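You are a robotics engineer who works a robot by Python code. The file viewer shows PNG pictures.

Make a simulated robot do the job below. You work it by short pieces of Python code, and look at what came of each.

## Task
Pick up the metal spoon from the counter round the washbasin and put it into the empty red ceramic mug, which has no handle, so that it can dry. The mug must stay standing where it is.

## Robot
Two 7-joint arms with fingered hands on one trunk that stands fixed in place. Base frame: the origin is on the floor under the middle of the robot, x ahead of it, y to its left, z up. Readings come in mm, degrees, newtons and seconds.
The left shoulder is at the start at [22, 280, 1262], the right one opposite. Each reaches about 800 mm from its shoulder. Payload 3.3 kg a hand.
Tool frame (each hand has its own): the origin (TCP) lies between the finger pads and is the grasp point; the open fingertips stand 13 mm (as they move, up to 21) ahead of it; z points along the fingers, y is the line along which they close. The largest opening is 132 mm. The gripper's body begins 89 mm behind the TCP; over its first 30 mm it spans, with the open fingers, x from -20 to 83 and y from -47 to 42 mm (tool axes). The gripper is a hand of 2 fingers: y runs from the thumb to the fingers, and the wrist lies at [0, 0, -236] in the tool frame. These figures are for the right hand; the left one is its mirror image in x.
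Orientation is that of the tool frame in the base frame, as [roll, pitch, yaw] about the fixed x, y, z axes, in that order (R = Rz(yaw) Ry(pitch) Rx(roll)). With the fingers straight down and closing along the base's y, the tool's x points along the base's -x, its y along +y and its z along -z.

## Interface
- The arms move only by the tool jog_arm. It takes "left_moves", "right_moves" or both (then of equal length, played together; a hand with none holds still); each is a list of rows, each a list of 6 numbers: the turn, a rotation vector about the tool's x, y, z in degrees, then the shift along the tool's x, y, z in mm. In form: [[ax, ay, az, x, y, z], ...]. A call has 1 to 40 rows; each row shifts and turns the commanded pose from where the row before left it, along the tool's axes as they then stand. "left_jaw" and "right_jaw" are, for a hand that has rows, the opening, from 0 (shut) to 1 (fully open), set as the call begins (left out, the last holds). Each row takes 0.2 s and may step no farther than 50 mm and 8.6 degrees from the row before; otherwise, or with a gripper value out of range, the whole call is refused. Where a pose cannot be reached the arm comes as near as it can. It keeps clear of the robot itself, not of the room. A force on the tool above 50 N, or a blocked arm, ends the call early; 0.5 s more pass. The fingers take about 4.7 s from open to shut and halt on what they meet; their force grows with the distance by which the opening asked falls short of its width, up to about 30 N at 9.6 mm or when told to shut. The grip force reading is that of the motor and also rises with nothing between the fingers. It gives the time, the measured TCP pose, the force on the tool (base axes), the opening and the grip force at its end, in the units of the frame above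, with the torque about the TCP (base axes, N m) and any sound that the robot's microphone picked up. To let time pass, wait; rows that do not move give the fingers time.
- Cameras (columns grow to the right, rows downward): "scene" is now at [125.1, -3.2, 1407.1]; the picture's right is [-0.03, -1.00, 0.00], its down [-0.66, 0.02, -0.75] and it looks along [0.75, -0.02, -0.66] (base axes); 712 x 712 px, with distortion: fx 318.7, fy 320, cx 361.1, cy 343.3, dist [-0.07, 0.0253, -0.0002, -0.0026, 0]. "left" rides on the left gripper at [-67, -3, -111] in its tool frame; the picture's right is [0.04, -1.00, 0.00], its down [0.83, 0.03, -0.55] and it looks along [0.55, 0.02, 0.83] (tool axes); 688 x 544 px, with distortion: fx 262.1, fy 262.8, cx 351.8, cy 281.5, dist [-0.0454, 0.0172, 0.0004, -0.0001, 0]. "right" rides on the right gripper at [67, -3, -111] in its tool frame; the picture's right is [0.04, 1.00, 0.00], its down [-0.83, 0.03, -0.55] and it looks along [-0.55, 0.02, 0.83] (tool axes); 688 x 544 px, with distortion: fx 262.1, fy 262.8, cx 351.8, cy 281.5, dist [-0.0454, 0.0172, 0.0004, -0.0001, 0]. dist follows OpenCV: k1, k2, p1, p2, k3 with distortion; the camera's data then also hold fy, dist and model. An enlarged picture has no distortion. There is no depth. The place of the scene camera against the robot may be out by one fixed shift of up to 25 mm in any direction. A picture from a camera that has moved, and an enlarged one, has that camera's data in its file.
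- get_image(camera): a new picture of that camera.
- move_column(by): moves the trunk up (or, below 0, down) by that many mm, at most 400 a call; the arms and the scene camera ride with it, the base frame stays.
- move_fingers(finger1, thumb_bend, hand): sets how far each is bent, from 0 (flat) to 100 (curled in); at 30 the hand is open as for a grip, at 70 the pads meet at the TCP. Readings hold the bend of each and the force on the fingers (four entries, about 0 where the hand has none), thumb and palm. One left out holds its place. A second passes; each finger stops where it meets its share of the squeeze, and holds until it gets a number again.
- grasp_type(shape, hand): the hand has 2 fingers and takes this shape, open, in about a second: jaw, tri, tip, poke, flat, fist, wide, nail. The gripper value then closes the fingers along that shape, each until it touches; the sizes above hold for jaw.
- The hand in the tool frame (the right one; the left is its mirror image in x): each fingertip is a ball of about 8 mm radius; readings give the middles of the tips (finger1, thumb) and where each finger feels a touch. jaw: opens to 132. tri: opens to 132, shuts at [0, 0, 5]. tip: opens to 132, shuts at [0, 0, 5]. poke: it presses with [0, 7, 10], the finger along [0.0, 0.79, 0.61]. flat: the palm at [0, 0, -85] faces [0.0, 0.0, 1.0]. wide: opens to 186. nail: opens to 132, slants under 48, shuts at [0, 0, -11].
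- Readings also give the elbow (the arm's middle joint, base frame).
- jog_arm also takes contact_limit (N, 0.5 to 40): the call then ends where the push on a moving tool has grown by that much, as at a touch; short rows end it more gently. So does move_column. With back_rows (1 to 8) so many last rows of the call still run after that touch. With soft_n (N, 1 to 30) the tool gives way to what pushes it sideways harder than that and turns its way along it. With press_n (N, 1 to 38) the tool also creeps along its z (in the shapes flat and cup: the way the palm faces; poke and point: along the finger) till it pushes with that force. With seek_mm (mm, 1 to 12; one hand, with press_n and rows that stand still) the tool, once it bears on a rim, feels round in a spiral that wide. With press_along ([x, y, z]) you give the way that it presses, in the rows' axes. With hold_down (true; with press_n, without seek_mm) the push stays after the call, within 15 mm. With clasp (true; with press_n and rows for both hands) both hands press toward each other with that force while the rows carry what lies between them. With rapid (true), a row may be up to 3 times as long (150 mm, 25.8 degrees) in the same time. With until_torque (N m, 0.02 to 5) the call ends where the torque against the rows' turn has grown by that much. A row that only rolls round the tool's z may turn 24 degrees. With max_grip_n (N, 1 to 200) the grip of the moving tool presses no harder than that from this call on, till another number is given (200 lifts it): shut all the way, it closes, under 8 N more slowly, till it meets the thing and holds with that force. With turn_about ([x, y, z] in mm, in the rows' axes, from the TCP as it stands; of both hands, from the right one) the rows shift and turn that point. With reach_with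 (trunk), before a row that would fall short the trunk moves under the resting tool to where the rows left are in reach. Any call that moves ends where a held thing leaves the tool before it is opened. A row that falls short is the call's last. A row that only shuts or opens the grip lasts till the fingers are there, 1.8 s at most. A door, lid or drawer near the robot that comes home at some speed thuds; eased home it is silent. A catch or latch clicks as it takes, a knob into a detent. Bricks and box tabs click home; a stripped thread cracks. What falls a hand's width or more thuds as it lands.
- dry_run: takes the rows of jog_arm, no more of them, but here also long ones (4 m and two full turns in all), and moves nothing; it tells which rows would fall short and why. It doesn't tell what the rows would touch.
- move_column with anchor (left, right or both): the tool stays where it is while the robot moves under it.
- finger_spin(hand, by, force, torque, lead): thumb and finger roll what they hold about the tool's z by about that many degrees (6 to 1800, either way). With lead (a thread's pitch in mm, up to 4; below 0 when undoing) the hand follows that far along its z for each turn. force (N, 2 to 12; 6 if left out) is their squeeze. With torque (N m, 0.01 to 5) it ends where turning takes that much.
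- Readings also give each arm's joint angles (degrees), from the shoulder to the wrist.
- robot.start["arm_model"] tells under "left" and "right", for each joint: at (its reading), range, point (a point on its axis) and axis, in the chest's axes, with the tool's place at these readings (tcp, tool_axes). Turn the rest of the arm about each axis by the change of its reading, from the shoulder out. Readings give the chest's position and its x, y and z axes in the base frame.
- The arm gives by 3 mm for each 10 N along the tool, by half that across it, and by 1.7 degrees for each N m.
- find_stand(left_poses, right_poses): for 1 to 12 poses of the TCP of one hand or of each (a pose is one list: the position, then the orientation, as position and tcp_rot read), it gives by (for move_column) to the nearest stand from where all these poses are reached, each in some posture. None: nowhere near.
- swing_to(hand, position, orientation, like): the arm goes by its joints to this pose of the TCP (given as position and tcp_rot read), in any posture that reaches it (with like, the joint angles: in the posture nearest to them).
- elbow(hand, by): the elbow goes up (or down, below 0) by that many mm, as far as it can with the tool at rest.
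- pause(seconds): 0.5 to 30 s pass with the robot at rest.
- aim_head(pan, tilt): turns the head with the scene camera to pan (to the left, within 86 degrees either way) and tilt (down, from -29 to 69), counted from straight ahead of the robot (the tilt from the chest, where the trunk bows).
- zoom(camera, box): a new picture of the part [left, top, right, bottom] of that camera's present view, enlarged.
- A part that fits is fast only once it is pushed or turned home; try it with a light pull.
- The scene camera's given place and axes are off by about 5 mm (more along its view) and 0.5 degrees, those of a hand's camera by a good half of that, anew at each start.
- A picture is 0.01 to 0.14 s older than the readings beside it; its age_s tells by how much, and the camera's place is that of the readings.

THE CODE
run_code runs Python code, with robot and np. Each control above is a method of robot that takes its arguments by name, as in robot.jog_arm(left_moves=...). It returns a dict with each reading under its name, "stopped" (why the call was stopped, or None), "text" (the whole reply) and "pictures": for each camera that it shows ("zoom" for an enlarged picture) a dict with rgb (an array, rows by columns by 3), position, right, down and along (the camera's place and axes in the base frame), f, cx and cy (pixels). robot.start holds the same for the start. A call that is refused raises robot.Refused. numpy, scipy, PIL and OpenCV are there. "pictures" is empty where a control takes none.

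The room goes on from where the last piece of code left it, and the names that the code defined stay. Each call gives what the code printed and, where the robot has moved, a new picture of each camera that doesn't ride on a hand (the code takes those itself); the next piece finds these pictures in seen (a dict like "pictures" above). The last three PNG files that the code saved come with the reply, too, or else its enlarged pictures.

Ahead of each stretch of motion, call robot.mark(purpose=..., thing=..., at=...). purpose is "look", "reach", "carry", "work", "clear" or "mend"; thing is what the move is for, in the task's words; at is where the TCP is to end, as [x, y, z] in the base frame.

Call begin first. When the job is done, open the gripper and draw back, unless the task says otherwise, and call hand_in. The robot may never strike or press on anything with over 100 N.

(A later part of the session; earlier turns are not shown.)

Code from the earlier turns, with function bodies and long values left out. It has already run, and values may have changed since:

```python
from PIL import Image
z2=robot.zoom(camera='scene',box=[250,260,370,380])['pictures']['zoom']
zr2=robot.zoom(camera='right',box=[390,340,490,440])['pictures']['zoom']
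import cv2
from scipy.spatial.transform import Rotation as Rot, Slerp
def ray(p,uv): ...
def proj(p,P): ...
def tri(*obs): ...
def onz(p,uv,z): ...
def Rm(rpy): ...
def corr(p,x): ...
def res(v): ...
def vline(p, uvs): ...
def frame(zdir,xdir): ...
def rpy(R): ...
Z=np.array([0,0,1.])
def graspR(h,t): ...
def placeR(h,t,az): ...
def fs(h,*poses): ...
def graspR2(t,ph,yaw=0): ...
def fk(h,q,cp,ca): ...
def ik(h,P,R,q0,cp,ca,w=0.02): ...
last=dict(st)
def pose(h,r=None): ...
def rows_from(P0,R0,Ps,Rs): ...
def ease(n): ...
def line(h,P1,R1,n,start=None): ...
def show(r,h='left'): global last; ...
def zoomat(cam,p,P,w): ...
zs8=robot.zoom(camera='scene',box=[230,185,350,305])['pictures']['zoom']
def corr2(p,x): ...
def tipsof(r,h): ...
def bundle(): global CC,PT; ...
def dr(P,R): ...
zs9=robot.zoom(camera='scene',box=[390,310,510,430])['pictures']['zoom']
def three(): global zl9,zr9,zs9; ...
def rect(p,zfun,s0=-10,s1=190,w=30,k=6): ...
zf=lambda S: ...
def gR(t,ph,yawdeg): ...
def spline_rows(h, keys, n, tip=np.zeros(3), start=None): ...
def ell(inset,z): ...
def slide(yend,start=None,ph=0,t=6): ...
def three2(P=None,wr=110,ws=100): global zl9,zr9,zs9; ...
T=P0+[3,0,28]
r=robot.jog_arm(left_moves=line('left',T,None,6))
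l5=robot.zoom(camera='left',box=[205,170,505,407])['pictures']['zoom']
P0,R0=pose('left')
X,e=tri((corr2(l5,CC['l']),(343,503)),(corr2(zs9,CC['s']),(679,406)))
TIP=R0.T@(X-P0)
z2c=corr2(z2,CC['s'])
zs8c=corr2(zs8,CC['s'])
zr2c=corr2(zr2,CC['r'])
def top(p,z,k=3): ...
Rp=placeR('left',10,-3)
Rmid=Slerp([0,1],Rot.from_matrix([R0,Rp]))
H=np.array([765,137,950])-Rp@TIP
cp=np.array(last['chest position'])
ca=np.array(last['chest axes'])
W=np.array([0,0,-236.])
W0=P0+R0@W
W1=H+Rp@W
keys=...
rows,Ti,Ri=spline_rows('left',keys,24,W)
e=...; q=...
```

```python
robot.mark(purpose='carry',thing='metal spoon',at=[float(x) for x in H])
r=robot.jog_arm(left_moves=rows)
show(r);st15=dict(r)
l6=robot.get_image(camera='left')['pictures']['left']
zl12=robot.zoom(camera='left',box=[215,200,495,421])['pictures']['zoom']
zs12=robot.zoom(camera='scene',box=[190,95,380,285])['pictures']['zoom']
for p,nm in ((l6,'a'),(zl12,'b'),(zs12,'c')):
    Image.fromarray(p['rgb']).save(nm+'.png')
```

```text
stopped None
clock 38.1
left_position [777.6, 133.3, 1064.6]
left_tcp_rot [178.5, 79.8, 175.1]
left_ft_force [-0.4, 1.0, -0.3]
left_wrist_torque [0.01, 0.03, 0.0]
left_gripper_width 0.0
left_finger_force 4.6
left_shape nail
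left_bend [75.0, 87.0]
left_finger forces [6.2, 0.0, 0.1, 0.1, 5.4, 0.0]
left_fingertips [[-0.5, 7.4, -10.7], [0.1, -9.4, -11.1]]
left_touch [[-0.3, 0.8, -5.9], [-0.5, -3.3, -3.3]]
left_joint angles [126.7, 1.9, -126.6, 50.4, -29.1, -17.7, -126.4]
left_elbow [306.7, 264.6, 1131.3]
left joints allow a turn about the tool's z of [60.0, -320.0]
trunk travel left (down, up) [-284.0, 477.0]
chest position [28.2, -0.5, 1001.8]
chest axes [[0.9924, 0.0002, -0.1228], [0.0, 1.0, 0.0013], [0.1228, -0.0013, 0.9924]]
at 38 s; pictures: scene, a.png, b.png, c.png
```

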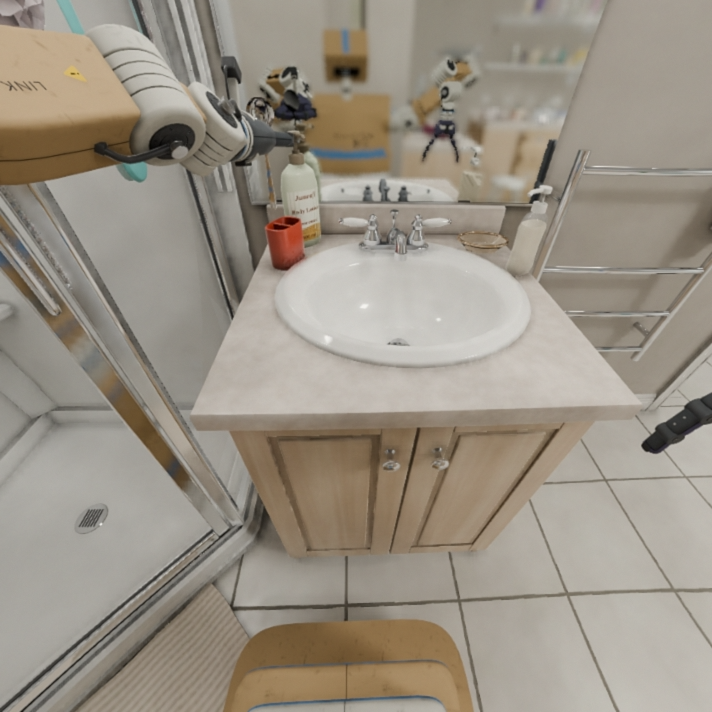

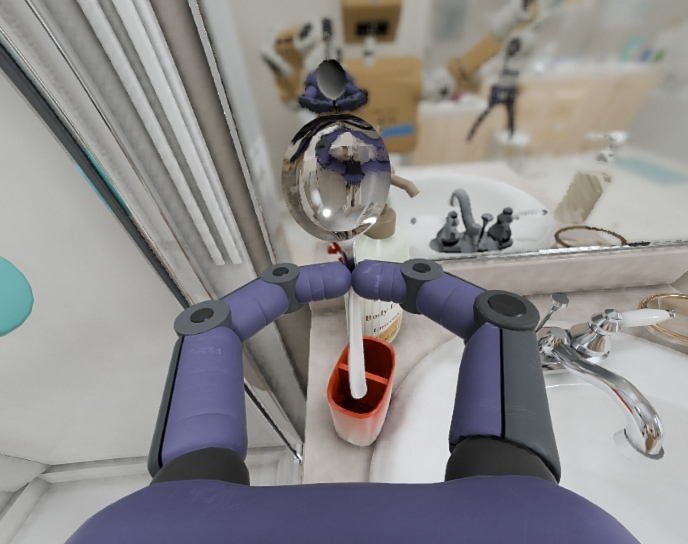

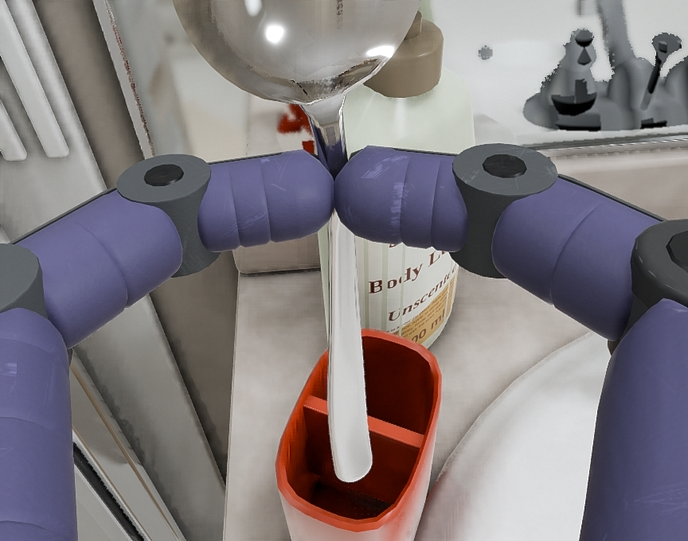

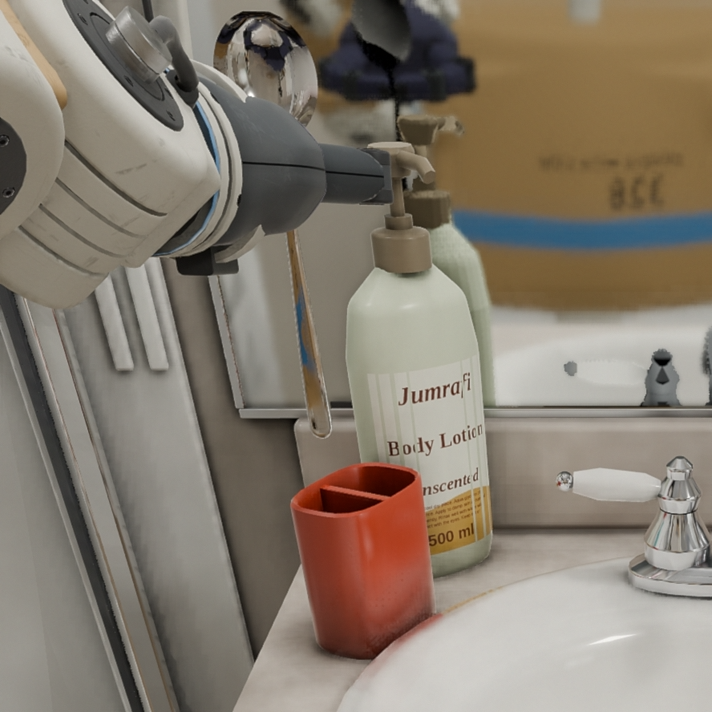

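```python
P0,R0=pose('left')
a_=corr2(zl12,CC['l']);b_=corr2(zs12,CC['s'])
X,e=tri((a_,(354,482)),(b_,(321,438)));TIP=R0.T@(X-P0);print(X,e,TIP)
print('div',tri((a_,(305,401)),(b_,(323,487))),onz(a_,(305,401),906),onz(a_,(423,442),906))
print('near inner',[onz(a_,uv,910) for uv in [(287,470),(300,498),(350,520),(385,512),(412,480)]])
Image.fromarray(np.hstack([top(p,910) for p in (a_,b_,z2c)])).save('a.png')
zz=robot.zoom(camera='left',box=[295,225,410,316])['pictures']['zoom'];Image.fromarray(zz['rgb']).save('b.png')
```

```text
[757.7  131.86 953.  ] [0.12 0.12] [113.32  -3.15   0.29]
div (array([810.61, 148.34, 907.93]), array([0.56, 0.56])) [811.5 149.  906. ] [790.13 103.5  906.  ]
near inner [array([781.78, 156.23, 910.  ]), array([771.22, 151.57, 910.  ]), array([762.29, 134.1 , 910.  ]), array([763.99, 121.51, 910.  ]), array([774.35, 110.33, 910.  ])]
at 38 s; pictures: a.png, b.png
```

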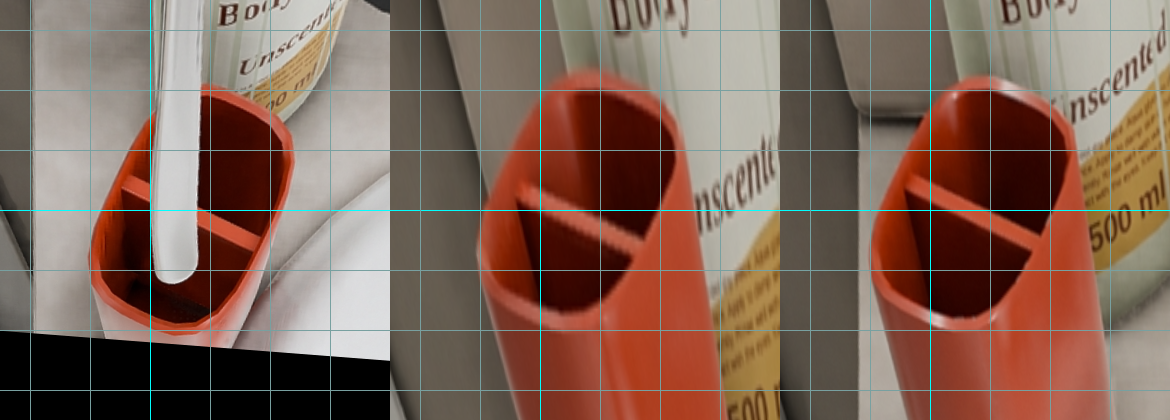

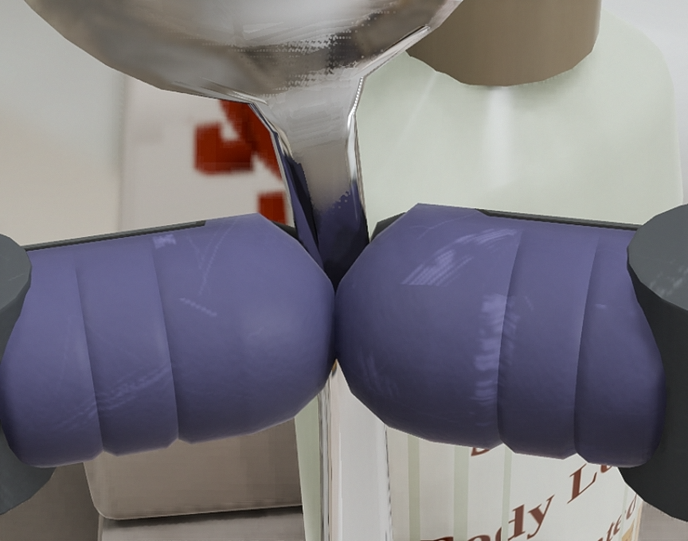

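```python
d1=onz(a_,(303,407),906);d2=onz(a_,(421,448),906);nn=np.cross(d2-d1,Z);nn/=np.linalg.norm(nn)
for uv in [(319,482),(385,505)]:
    o,d=ray(a_,uv);print('floor',o+d*((d1-o)@nn)/(d@nn))
keys=[(0.22,[779,134,930],placeR('left',11,-5)),(0.42,[781,134.5,908],placeR('left',12,-7)),(1,[778,136,848],placeR('left',15,-11))]
rows,Ti,Ri=spline_rows('left',keys,13,TIP)
print(np.array([t+R@TIP for t,R in zip(Ti,Ri)]),Ti[-1])
txt=robot.dry_run(left_moves=rows)['text'];print(txt)
if txt.startswith('every'):
    robot.mark(purpose='carry',thing='metal spoon',at=[float(x) for x in Ti[-1]])
    r=robot.jog_arm(left_moves=rows)
    show(r);st16=dict(r)
def views():
    global zl12,zs12,l6
    l6=robot.get_image(camera='left')['pictures']['left']
    zl12=robot.zoom(camera='left',box=[215,200,495,421])['pictures']['zoom']
    zs12=robot.zoom(camera='scene',box=[215,140,365,290])['pictures']['zoom']
    for p,nm in ((l6,'a'),(zl12,'b'),(zs12,'c')):
        Image.fromarray(p['rgb']).save(nm+'.png')
views()
```

```text
floor [807.99 147.94 833.91]
floor [793.73 117.34 836.6 ]
[[762.97 132.35 949.13]
 [770.16 133.04 943.19]
 [776.83 133.71 935.48]
 [779.58 134.12 926.26]
 [780.71 134.35 915.76]
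 [781.   134.57 904.88]
 [780.97 134.83 894.06]
 [780.81 135.09 883.54]
 [780.47 135.33 873.7 ]
 [779.93 135.56 864.9 ]
 [779.25 135.75 857.48]
 [778.55 135.9  851.75]
 [778.   136.   848.  ]] [807.12 133.55 957.54]
every row is in reach
left fingertips at the last pose, as now bent (base frame): [[798.0, 143.0, 960.0], [795.0, 127.0, 960.0]]
stopped None
clock 41.5
left_position [806.2, 133.8, 957.0]
left_tcp_rot [180.0, 75.3, 169.0]
left_ft_force [0.6, -0.2, -0.6]
left_wrist_torque [-0.02, -0.03, 0.04]
left_gripper_width 0.0
left_finger_force 4.9
left_shape nail
left_bend [75.0, 87.0]
left_finger forces [6.5, 0.0, 0.0, 0.1, 5.6, 0.0]
left_fingertips [[-0.5, 7.4, -10.7], [0.1, -9.4, -11.1]]
left_touch [[-0.9, 1.5, -5.9], [0.0, -2.1, -3.8]]
left_joint angles [112.1, 4.1, -125.6, 41.3, -15.1, -10.7, -138.5]
left_elbow [333.6, 277.5, 1058.4]
left joints allow a turn about the tool's z of [50.0, -320.0]
trunk travel left (down, up) [-284.0, 477.0]
chest position [29.2, -1.7, 1002.3]
chest axes [[0.9924, 0.0002, -0.1227], [0.0, 1.0, 0.0012], [0.1227, -0.0012, 0.9924]]
at 42 s; pictures: scene, a.png, b.png, c.png
```

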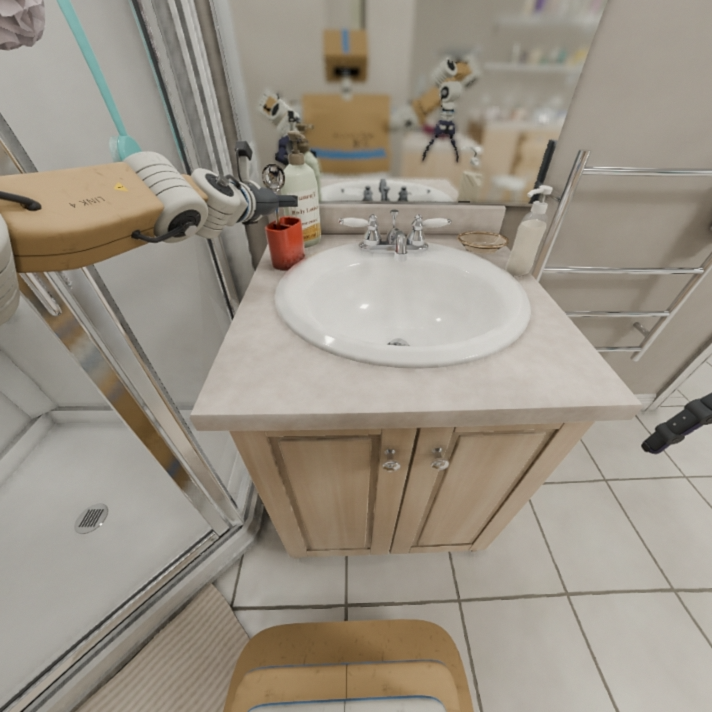

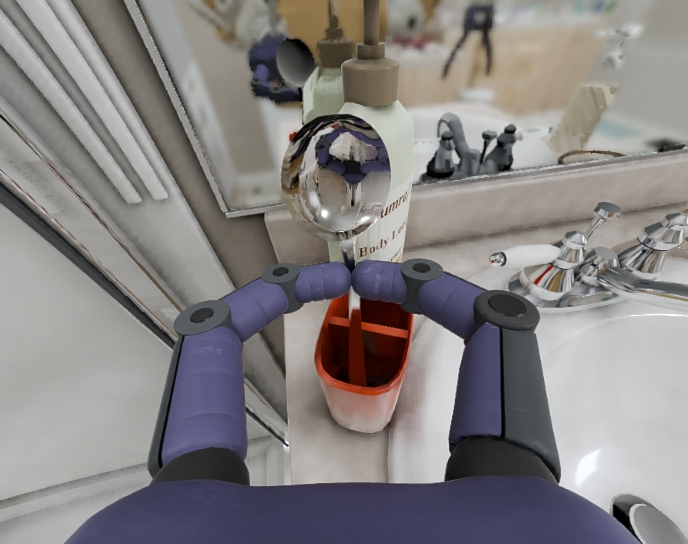

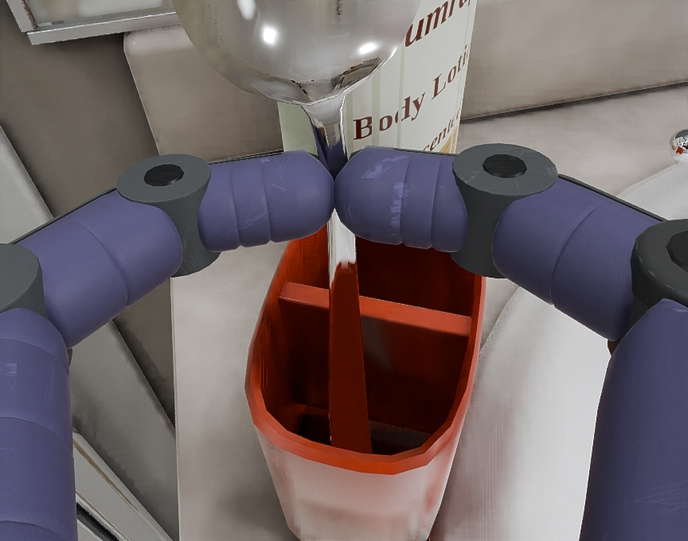

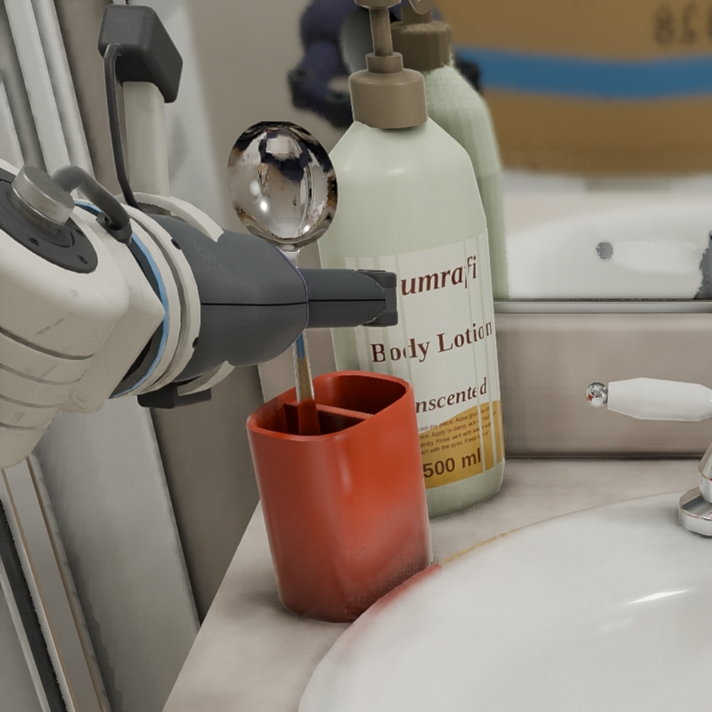

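```python
rows,Ti,Ri=spline_rows('left',[(1,[777,136,823],placeR('left',15.5,-11))],9,TIP)
robot.mark(purpose='carry',thing='metal spoon',at=[float(x) for x in Ti[-1]])
r=robot.jog_arm(left_moves=rows,contact_limit=1.5)
show(r);st17=dict(r)
P0,R0=pose('left');print(P0+R0@TIP)
views()
```

```text
stopped stopped in row 9 (left hand): the force on the tool changed by as much as was asked; the commanded pose now lies on the row's line, as far along as the tool got
clock 43.7
left_position [808.3, 134.3, 937.0]
left_tcp_rot [-179.8, 74.5, 169.1]
left_ft_force [-0.8, -0.8, -1.3]
left_wrist_torque [0.02, -0.02, 0.04]
left_gripper_width 0.0
left_finger_force 4.9
left_shape nail
left_bend [75.0, 87.0]
left_finger forces [6.1, 0.0, 0.1, 0.1, 6.6, 0.0]
left_fingertips [[-0.5, 7.4, -10.7], [0.1, -9.4, -11.1]]
left_touch [[-0.5, 1.0, -5.8], [1.4, -3.2, -3.9]]
left_joint angles [110.0, 3.7, -126.1, 40.1, -14.1, -10.8, -138.7]
left_elbow [334.4, 274.9, 1050.2]
left joints allow a turn about the tool's z of [50.0, -320.0]
trunk travel left (down, up) [-284.0, 477.0]
chest position [29.3, -1.6, 1002.2]
chest axes [[0.9924, 0.0002, -0.1227], [0.0, 1.0, 0.0012], [0.1227, -0.0012, 0.9924]]
[778.23 136.88 827.73]
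at 44 s; pictures: scene, a.png, b.png, c.png
```

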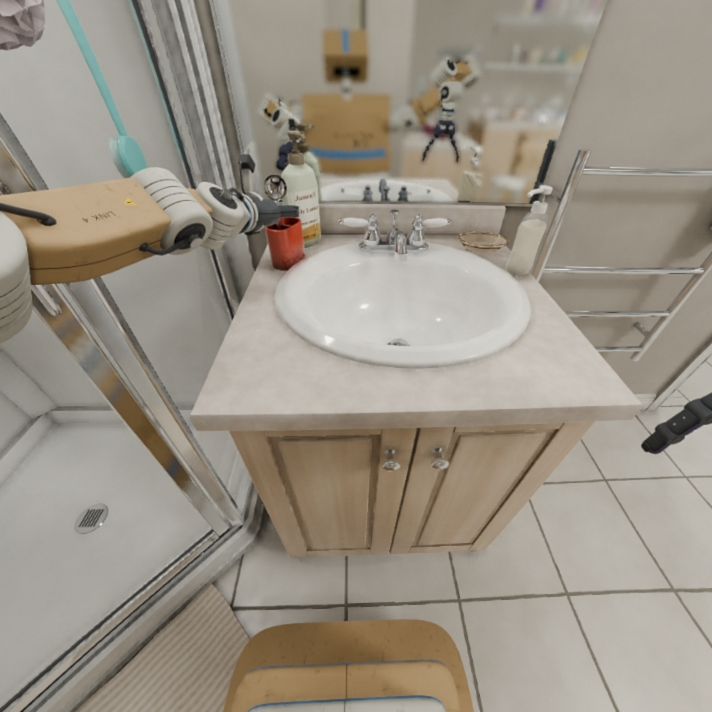

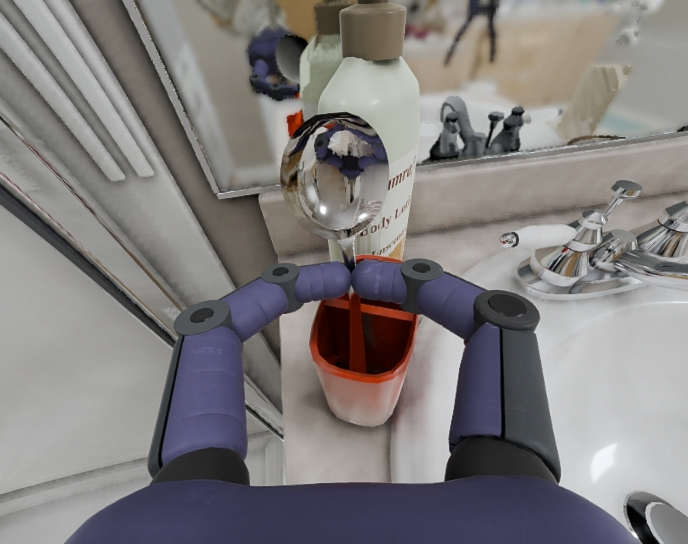

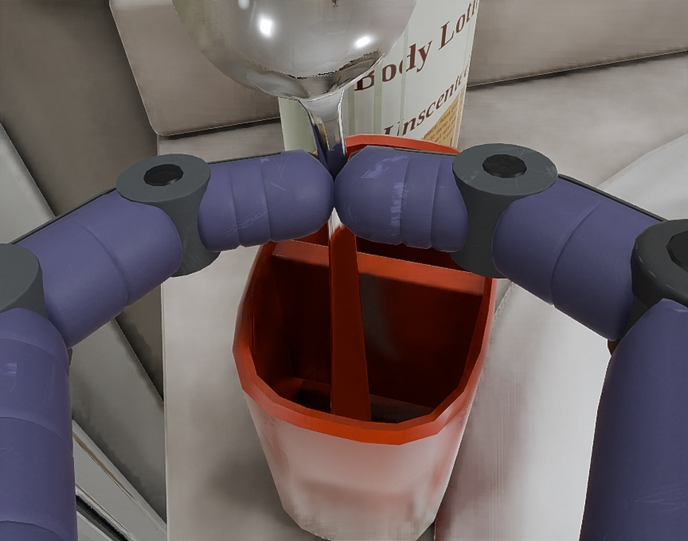

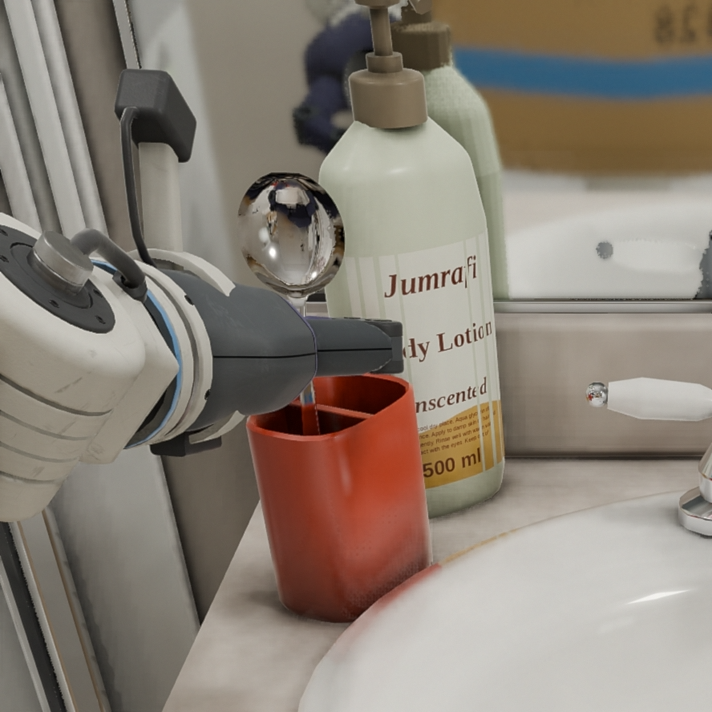

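```python
P0,R0=pose('left')
OUT=P0-150*R0[:,2]+[0,-45,15]
robot.mark(purpose='clear',thing='metal spoon',at=[float(x) for x in OUT])
r=robot.jog_arm(left_moves=[[0]*6],left_jaw=0.25)
show(r);st18=dict(r)
views()
rows=line('left',OUT,None,11);print(OUT,robot.dry_run(left_moves=rows)['text'])
q=np.array(last['left_joint angles']);q,e=ik('left',OUT,R0,q,cp,ca,0.1);print(q,fk('left',q,cp,ca)[2][[3,4,5]])
```

```text
stopped None
clock 45.1
left_position [808.3, 134.2, 937.3]
left_tcp_rot [-179.8, 74.5, 169.2]
left_ft_force [0.4, 0.5, -0.3]
left_mean force [0.01, 0.01, -0.09]
left_wrist_torque [-0.03, 0.0, 0.02]
left_gripper_width 30.2
left_finger_force 0.1
left_shape nail
left_bend [65.0, 48.0]
left_finger forces [0.0, 0.0, 0.0, 0.1, 0.0, 0.0]
left_fingertips [[-0.2, 24.4, -9.7], [-0.1, -25.8, -10.9]]
left_joint angles [110.0, 3.7, -126.1, 40.1, -14.1, -10.8, -138.7]
left_elbow [334.4, 274.9, 1050.2]
left joints allow a turn about the tool's z of [50.0, -320.0]
trunk travel left (down, up) [-284.0, 477.0]
chest position [29.2, -1.7, 1002.3]
chest axes [[0.9925, 0.0002, -0.1226], [0.0, 1.0, 0.0013], [0.1226, -0.0013, 0.9925]]
[666.46 117.15 992.09] every row is in reach
left fingertips at the last pose, as now bent (base frame): [[661.0, 142.0, 996.0], [651.0, 94.0, 996.0]]
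[ 130.69   18.56 -120.19   92.87  -34.03  -35.3  -121.53] [[ 286.15  348.34 1147.59]
 [ 402.02  191.06 1104.38]
 [ 443.31  161.15 1055.34]]
at 45 s; pictures: scene, a.png, b.png, c.png
```

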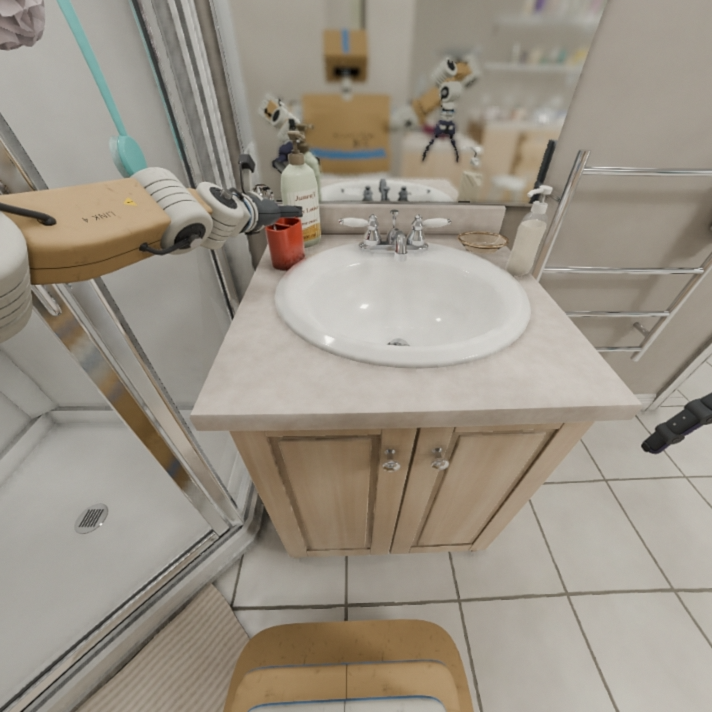

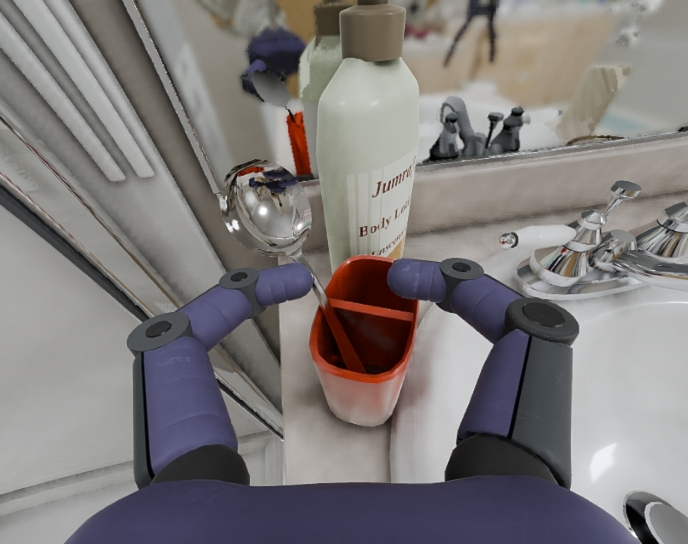

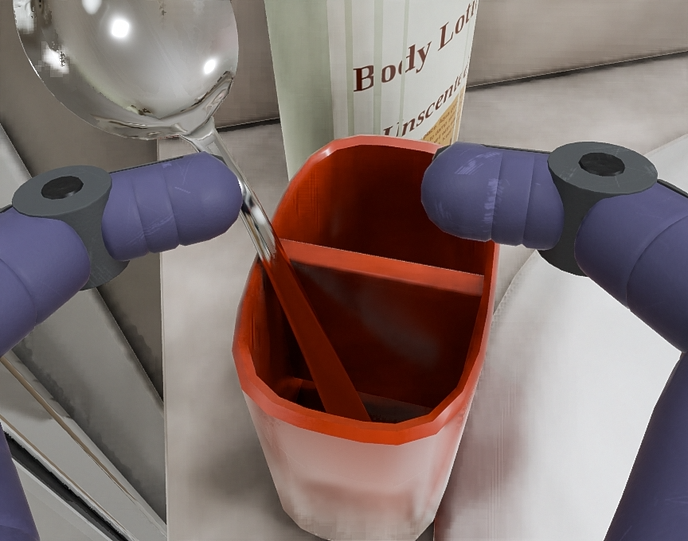

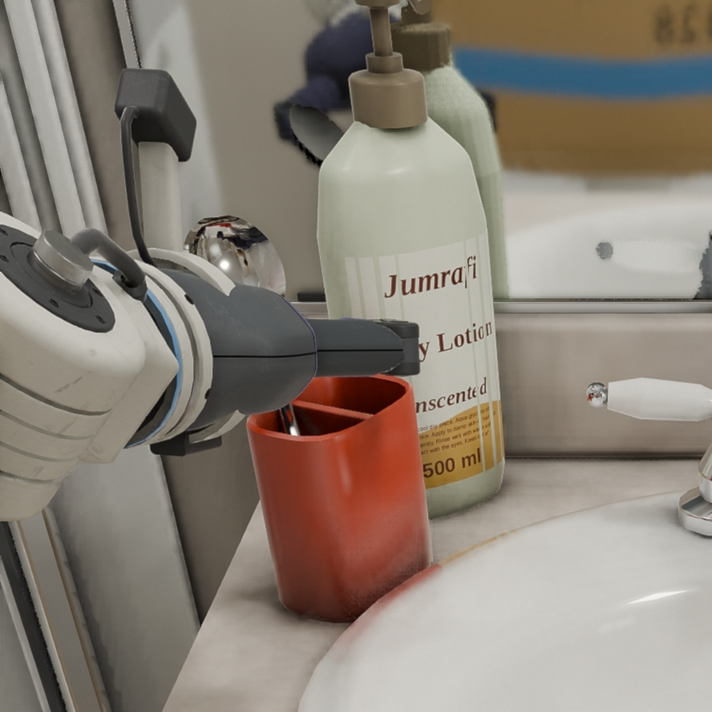

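```python
r=robot.jog_arm(left_moves=rows,left_jaw=0.7)
show(r);print([l for l in r['text'].split('\n') if 'sound' in l or 'heard' in l])
l7=robot.get_image(camera='left')['pictures']['left']
zl13=zoomat('left',l7,[800,135,900],220)
zs13=robot.zoom(camera='scene',box=[215,140,365,290])['pictures']['zoom']
for p,nm in ((zl13,'a'),(zs13,'b')): Image.fromarray(p['rgb']).save(nm+'.png')
Image.fromarray(np.hstack([top(p,910) for p in (zs8c,corr2(zs13,CC['s']))])).save('c.png')
```

```text
stopped None
clock 48.3
left_position [665.5, 117.8, 993.8]
left_tcp_rot [-179.7, 74.2, 169.3]
left_ft_force [-0.5, -0.9, 1.3]
left_wrist_torque [0.04, -0.02, -0.01]
left_gripper_width 90.5
left_finger_force 0.1
left_shape nail
left_bend [42.0, 43.0]
left_finger forces [0.0, 0.0, 0.0, 0.0, 0.0, 0.1]
left_fingertips [[0.0, 53.8, 5.1], [0.5, -55.4, 5.0]]
left_joint angles [130.4, 19.4, -117.4, 94.2, -37.0, -36.2, -121.3]
left_elbow [289.3, 351.1, 1146.9]
left joints allow a turn about the tool's z of [70.0, -360.0]
trunk travel left (down, up) [-284.0, 477.0]
chest position [28.7, -1.5, 1002.3]
chest axes [[0.9925, 0.0001, -0.1221], [0.0, 1.0, 0.0011], [0.1221, -0.0011, 0.9925]]
[]
at 48 s; pictures: scene, a.png, b.png, c.png
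```

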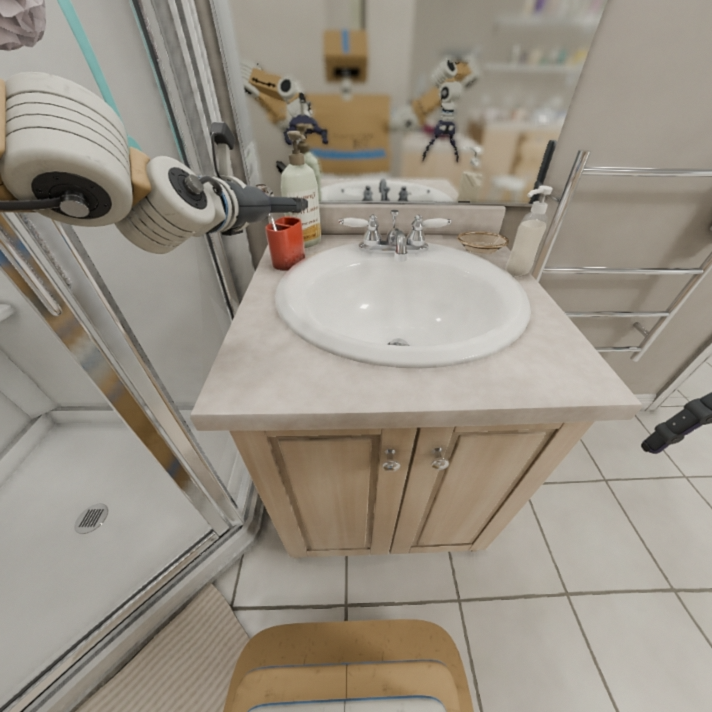

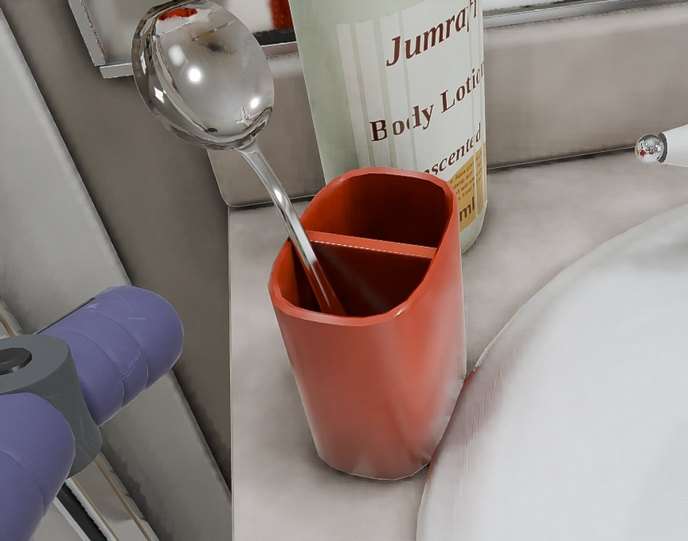

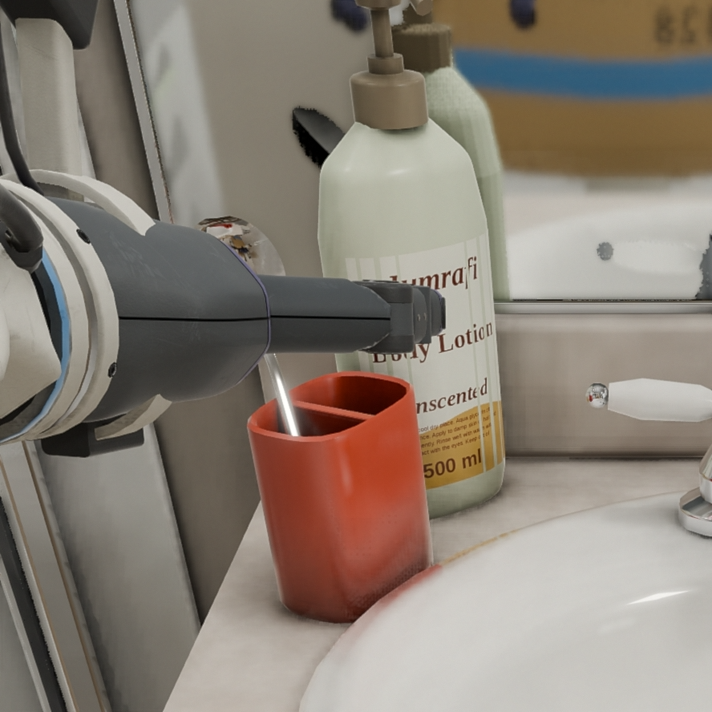

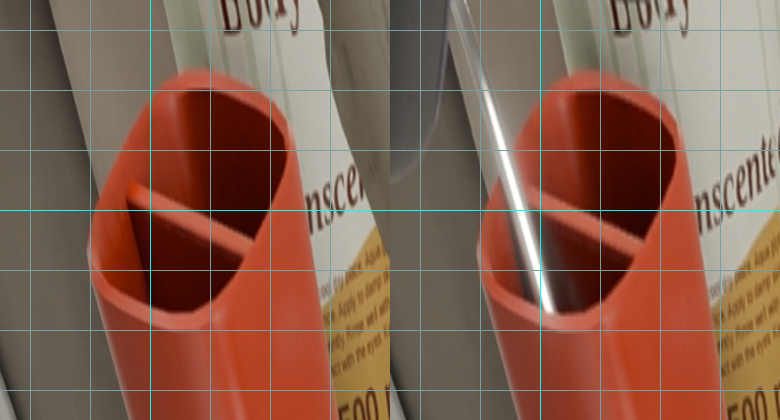

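Request:
hand_in()

```text
Handed in.
```

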